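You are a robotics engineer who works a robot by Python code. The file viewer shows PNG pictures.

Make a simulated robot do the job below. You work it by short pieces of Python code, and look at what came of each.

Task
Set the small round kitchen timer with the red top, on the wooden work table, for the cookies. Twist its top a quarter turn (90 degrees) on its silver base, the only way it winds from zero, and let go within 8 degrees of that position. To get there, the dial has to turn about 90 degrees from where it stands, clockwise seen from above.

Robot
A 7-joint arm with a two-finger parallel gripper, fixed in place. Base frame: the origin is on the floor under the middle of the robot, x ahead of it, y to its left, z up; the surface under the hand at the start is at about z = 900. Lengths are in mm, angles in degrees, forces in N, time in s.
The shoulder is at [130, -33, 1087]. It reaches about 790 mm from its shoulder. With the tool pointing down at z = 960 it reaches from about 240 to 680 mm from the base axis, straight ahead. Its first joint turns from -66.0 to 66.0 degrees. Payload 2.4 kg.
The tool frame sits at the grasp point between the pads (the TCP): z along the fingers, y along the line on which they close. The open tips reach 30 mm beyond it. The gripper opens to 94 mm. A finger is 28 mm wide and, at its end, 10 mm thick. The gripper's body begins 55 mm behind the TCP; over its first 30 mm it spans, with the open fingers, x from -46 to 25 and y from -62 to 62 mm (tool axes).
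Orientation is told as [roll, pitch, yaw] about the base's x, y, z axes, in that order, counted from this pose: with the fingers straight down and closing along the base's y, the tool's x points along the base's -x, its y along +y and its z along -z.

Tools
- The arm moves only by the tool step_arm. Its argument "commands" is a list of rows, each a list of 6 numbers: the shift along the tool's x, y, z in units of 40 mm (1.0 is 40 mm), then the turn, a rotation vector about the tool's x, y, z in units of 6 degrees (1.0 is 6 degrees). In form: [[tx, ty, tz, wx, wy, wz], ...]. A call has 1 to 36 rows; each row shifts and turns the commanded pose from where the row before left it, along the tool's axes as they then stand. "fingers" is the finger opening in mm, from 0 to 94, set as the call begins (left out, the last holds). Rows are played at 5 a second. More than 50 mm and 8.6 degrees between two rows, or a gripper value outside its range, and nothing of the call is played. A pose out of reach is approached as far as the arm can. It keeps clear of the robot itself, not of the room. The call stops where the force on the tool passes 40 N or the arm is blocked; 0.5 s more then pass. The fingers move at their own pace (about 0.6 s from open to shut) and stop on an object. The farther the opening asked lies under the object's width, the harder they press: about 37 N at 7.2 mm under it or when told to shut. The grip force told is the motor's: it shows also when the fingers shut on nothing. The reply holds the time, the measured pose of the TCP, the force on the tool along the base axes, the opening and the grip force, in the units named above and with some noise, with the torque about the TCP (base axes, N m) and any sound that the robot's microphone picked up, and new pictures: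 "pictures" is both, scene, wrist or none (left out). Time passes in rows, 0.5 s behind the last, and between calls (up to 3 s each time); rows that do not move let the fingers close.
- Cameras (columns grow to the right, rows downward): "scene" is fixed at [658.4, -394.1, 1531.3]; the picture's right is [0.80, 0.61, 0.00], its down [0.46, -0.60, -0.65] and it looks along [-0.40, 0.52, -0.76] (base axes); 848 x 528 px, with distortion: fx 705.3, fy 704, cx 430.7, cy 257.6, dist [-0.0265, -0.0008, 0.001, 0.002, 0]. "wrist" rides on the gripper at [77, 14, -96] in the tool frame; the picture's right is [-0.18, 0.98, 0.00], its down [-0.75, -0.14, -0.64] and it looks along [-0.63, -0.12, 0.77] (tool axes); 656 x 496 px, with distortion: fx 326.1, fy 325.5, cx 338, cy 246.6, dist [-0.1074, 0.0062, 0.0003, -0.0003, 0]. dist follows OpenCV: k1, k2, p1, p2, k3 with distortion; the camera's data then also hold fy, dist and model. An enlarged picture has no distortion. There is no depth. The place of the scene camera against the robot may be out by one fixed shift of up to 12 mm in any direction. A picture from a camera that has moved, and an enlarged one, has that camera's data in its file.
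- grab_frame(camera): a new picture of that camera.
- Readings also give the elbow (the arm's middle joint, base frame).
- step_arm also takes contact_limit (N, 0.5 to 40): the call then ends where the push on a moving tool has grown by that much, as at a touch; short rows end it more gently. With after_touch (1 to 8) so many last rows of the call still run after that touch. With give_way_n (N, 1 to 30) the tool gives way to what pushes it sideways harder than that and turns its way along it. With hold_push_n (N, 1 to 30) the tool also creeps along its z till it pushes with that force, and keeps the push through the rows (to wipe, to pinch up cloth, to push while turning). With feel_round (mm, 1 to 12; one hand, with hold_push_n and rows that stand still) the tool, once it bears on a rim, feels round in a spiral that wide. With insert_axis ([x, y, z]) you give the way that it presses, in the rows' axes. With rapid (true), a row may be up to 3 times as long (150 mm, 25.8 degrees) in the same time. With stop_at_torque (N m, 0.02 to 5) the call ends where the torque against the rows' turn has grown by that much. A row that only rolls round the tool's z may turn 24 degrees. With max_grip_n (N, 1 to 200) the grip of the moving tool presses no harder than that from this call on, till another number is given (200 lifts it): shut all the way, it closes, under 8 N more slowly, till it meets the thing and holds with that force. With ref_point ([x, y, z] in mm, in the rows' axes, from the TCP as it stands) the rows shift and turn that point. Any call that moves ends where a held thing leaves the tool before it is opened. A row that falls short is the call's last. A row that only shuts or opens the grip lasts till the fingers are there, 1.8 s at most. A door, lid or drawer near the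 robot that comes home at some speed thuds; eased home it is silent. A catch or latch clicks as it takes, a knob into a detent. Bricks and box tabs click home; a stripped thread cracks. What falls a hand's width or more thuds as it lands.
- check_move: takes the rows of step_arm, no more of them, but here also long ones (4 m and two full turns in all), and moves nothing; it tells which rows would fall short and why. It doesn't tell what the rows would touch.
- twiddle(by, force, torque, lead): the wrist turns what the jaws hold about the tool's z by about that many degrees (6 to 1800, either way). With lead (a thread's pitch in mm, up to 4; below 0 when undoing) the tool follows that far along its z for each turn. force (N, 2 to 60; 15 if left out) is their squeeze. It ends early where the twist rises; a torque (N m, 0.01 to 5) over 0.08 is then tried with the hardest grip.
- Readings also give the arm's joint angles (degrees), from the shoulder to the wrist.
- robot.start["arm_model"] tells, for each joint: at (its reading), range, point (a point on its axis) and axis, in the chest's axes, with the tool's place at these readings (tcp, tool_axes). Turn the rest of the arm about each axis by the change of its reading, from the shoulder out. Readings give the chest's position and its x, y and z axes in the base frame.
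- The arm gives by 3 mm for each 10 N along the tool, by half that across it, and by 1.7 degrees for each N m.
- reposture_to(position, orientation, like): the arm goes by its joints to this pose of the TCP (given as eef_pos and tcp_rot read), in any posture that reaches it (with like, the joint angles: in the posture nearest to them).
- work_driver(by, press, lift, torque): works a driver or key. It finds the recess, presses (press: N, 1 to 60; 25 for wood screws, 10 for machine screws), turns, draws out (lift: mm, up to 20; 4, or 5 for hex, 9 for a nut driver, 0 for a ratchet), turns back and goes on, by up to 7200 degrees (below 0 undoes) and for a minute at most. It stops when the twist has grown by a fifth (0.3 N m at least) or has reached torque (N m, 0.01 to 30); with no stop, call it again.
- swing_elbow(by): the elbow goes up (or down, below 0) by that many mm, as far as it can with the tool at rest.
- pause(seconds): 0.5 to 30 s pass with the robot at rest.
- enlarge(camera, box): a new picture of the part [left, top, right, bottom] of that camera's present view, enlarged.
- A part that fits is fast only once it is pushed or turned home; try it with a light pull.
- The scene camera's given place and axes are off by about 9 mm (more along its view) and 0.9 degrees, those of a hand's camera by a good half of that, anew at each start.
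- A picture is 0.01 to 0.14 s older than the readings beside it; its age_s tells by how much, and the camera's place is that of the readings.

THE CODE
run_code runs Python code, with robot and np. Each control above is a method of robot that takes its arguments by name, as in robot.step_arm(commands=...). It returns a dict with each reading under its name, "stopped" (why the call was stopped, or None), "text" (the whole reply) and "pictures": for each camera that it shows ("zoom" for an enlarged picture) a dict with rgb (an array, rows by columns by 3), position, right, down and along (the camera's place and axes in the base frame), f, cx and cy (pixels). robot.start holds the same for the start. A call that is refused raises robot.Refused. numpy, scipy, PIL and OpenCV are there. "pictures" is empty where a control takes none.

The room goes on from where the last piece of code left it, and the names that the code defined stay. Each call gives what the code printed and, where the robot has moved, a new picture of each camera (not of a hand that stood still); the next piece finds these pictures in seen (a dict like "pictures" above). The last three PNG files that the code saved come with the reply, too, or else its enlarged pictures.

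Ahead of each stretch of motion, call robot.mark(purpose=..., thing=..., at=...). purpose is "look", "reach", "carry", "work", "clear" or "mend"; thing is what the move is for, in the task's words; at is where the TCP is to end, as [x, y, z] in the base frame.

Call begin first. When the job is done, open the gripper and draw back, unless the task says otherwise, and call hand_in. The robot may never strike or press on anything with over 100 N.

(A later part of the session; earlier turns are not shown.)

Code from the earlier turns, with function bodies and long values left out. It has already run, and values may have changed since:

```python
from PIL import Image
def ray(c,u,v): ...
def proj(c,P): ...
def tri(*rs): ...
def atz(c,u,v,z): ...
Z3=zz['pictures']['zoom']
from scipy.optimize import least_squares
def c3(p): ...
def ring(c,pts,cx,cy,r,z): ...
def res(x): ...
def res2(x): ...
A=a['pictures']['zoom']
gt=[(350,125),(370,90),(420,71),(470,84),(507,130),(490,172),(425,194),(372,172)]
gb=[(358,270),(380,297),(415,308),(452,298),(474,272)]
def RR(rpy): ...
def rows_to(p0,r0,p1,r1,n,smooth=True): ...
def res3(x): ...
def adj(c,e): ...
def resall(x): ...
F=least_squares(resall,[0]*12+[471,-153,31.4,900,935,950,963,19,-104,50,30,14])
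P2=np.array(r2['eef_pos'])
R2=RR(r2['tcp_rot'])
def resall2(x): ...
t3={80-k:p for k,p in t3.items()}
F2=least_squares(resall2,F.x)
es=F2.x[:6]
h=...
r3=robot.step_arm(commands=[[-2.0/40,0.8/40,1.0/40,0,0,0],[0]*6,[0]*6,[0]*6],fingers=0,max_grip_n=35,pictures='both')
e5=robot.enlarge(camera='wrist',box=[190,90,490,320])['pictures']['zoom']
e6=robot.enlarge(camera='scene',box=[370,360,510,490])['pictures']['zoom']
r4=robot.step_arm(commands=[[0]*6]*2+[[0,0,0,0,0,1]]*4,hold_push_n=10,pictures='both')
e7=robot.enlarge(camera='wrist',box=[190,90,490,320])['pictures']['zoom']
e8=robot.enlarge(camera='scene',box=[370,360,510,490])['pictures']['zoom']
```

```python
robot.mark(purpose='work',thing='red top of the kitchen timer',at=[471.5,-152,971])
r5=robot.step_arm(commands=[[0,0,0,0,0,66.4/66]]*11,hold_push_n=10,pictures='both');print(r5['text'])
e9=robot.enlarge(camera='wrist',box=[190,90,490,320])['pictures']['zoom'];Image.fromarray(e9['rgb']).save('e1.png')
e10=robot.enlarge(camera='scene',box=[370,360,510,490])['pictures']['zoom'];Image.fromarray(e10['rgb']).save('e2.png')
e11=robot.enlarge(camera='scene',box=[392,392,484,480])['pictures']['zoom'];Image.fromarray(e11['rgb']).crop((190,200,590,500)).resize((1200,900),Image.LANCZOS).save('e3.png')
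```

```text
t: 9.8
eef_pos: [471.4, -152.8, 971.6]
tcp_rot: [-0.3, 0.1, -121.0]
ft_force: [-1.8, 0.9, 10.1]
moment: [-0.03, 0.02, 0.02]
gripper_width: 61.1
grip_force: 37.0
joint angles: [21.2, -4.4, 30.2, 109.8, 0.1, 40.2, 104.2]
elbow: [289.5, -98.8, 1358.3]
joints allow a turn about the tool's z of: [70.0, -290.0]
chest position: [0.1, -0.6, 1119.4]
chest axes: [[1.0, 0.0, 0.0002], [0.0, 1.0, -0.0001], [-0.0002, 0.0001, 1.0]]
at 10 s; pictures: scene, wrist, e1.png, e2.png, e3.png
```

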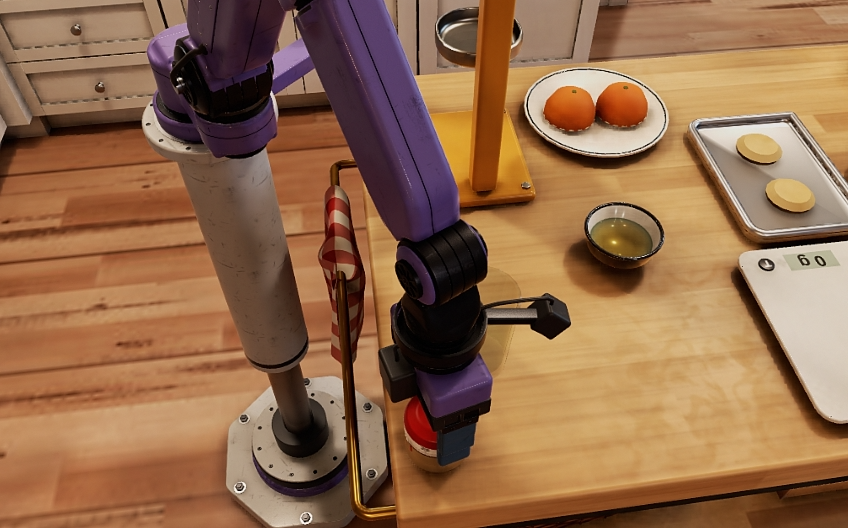

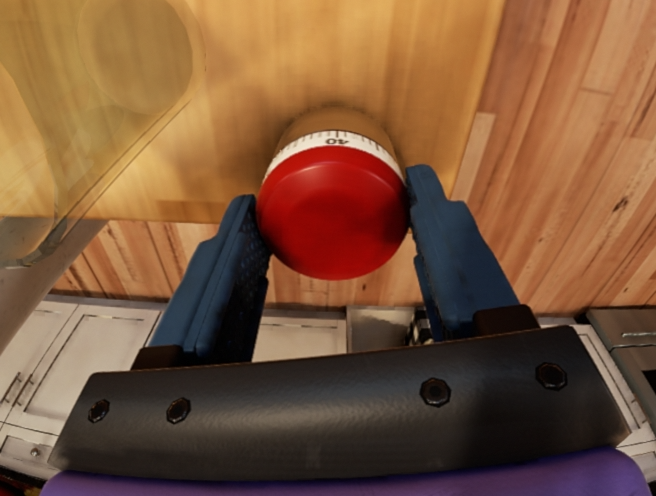

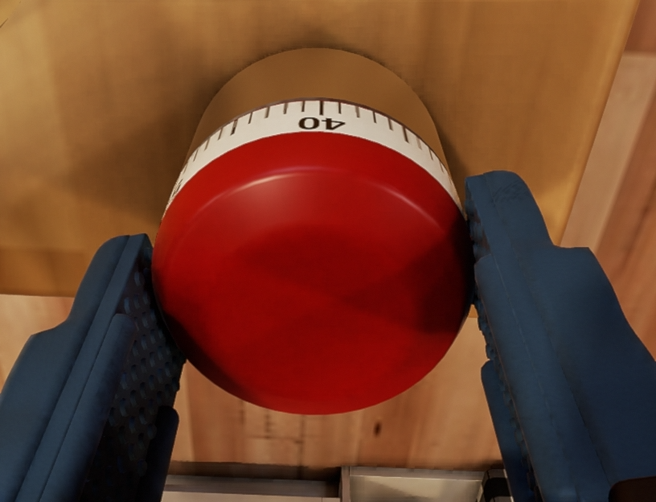

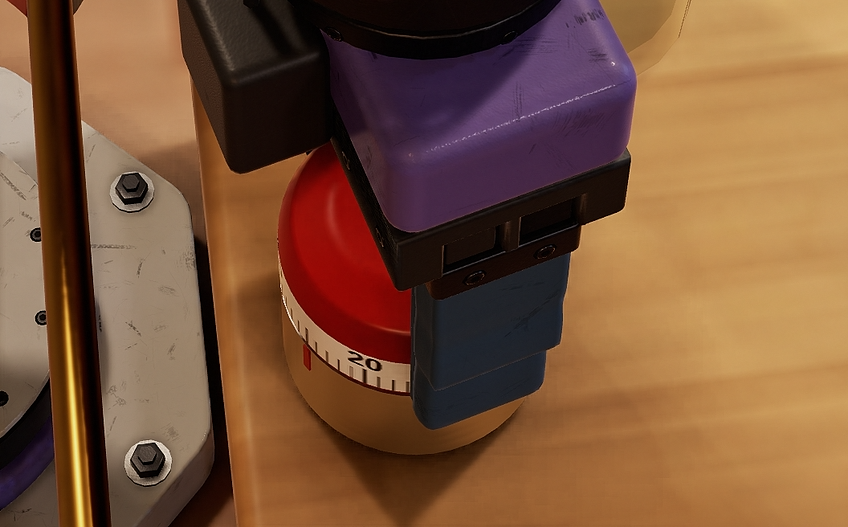

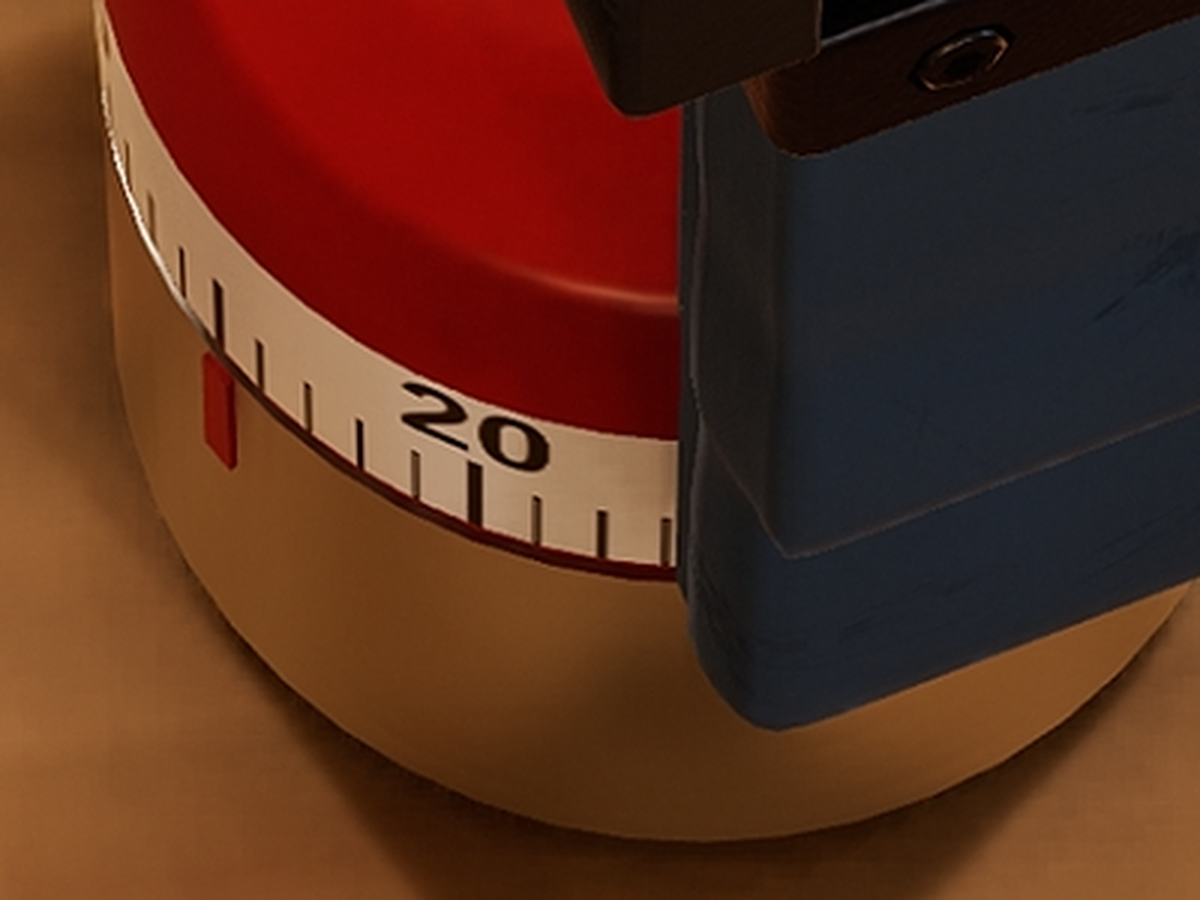

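```python
tgt=[471.5,-152.5,1085]
robot.mark(purpose='clear',thing='kitchen timer',at=tgt)
r6=robot.step_arm(commands=[[0]*6]*4+rows_to(r5['eef_pos'],[0,0,-121],tgt,[0,0,-121],7),fingers=88,pictures='both');print(r6['text'])
e12=robot.enlarge(camera='scene',box=[392,380,484,480])['pictures']['zoom']
Image.fromarray(np.hstack([Z3['rgb'][:,200:650],e12['rgb'][:,200:650]])).resize((1350,790),Image.LANCZOS).save('e3.png')
```

```text
t: 13.2
eef_pos: [471.7, -151.8, 1082.4]
tcp_rot: [-0.2, 0.1, -121.2]
ft_force: [-0.1, 0.8, 0.2]
moment: [0.03, 0.02, -0.01]
gripper_width: 88.0
grip_force: 0.1
joint angles: [20.3, -3.2, 18.0, 101.5, 0.1, 60.6, 104.1]
elbow: [234.2, -77.2, 1391.6]
joints allow a turn about the tool's z of: [70.0, -290.0]
chest position: [0.3, -0.6, 1119.4]
chest axes: [[1.0, 0.0, 0.0], [0.0, 1.0, 0.0], [0.0, 0.0, 1.0]]
at 13 s; pictures: scene, wrist, e3.png
```

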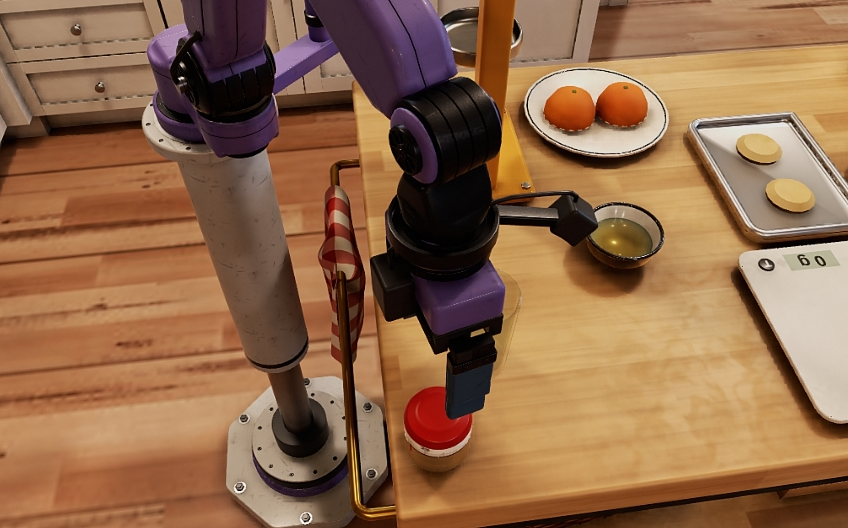

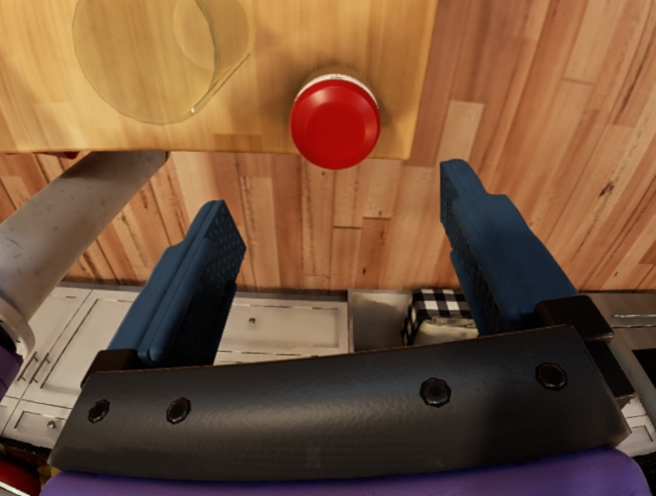

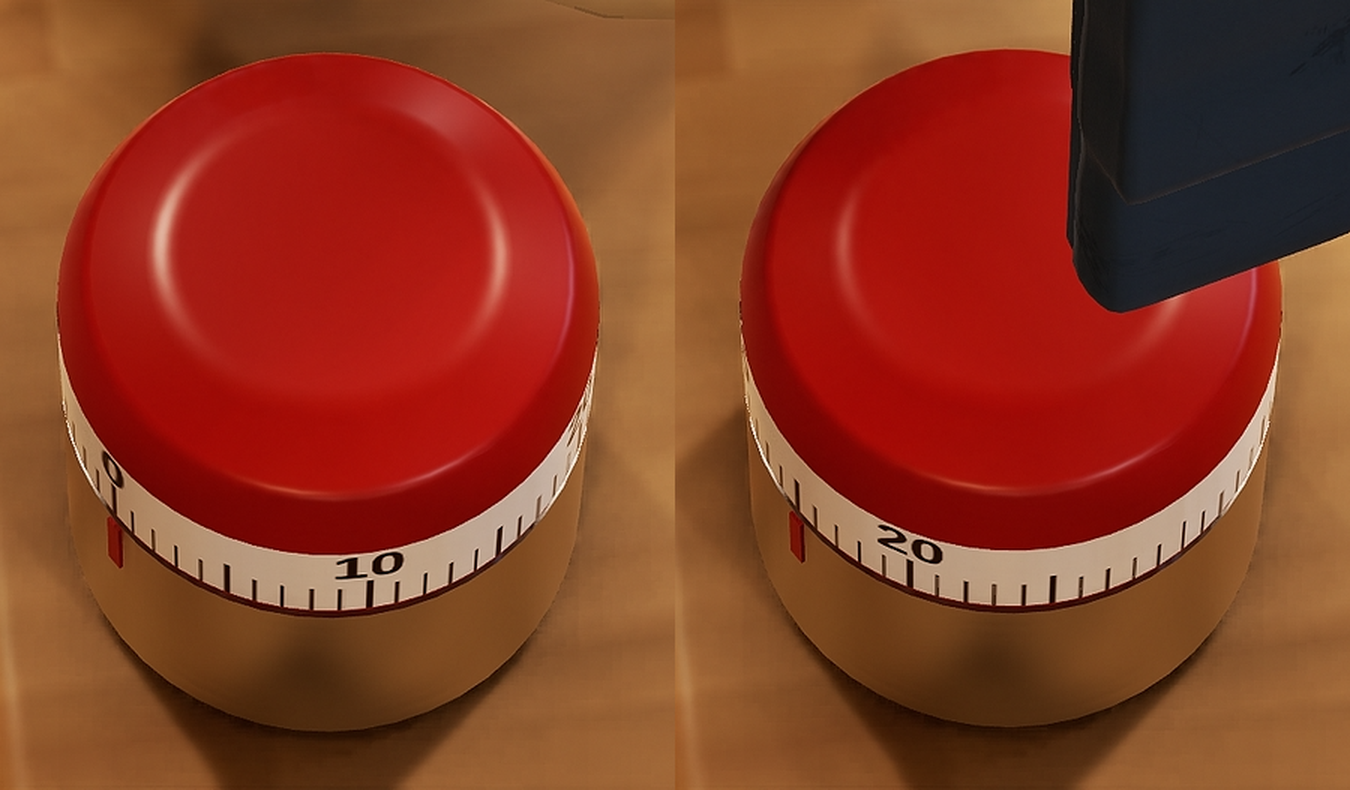

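Request:
hand_in()

```text
Handed in.
```

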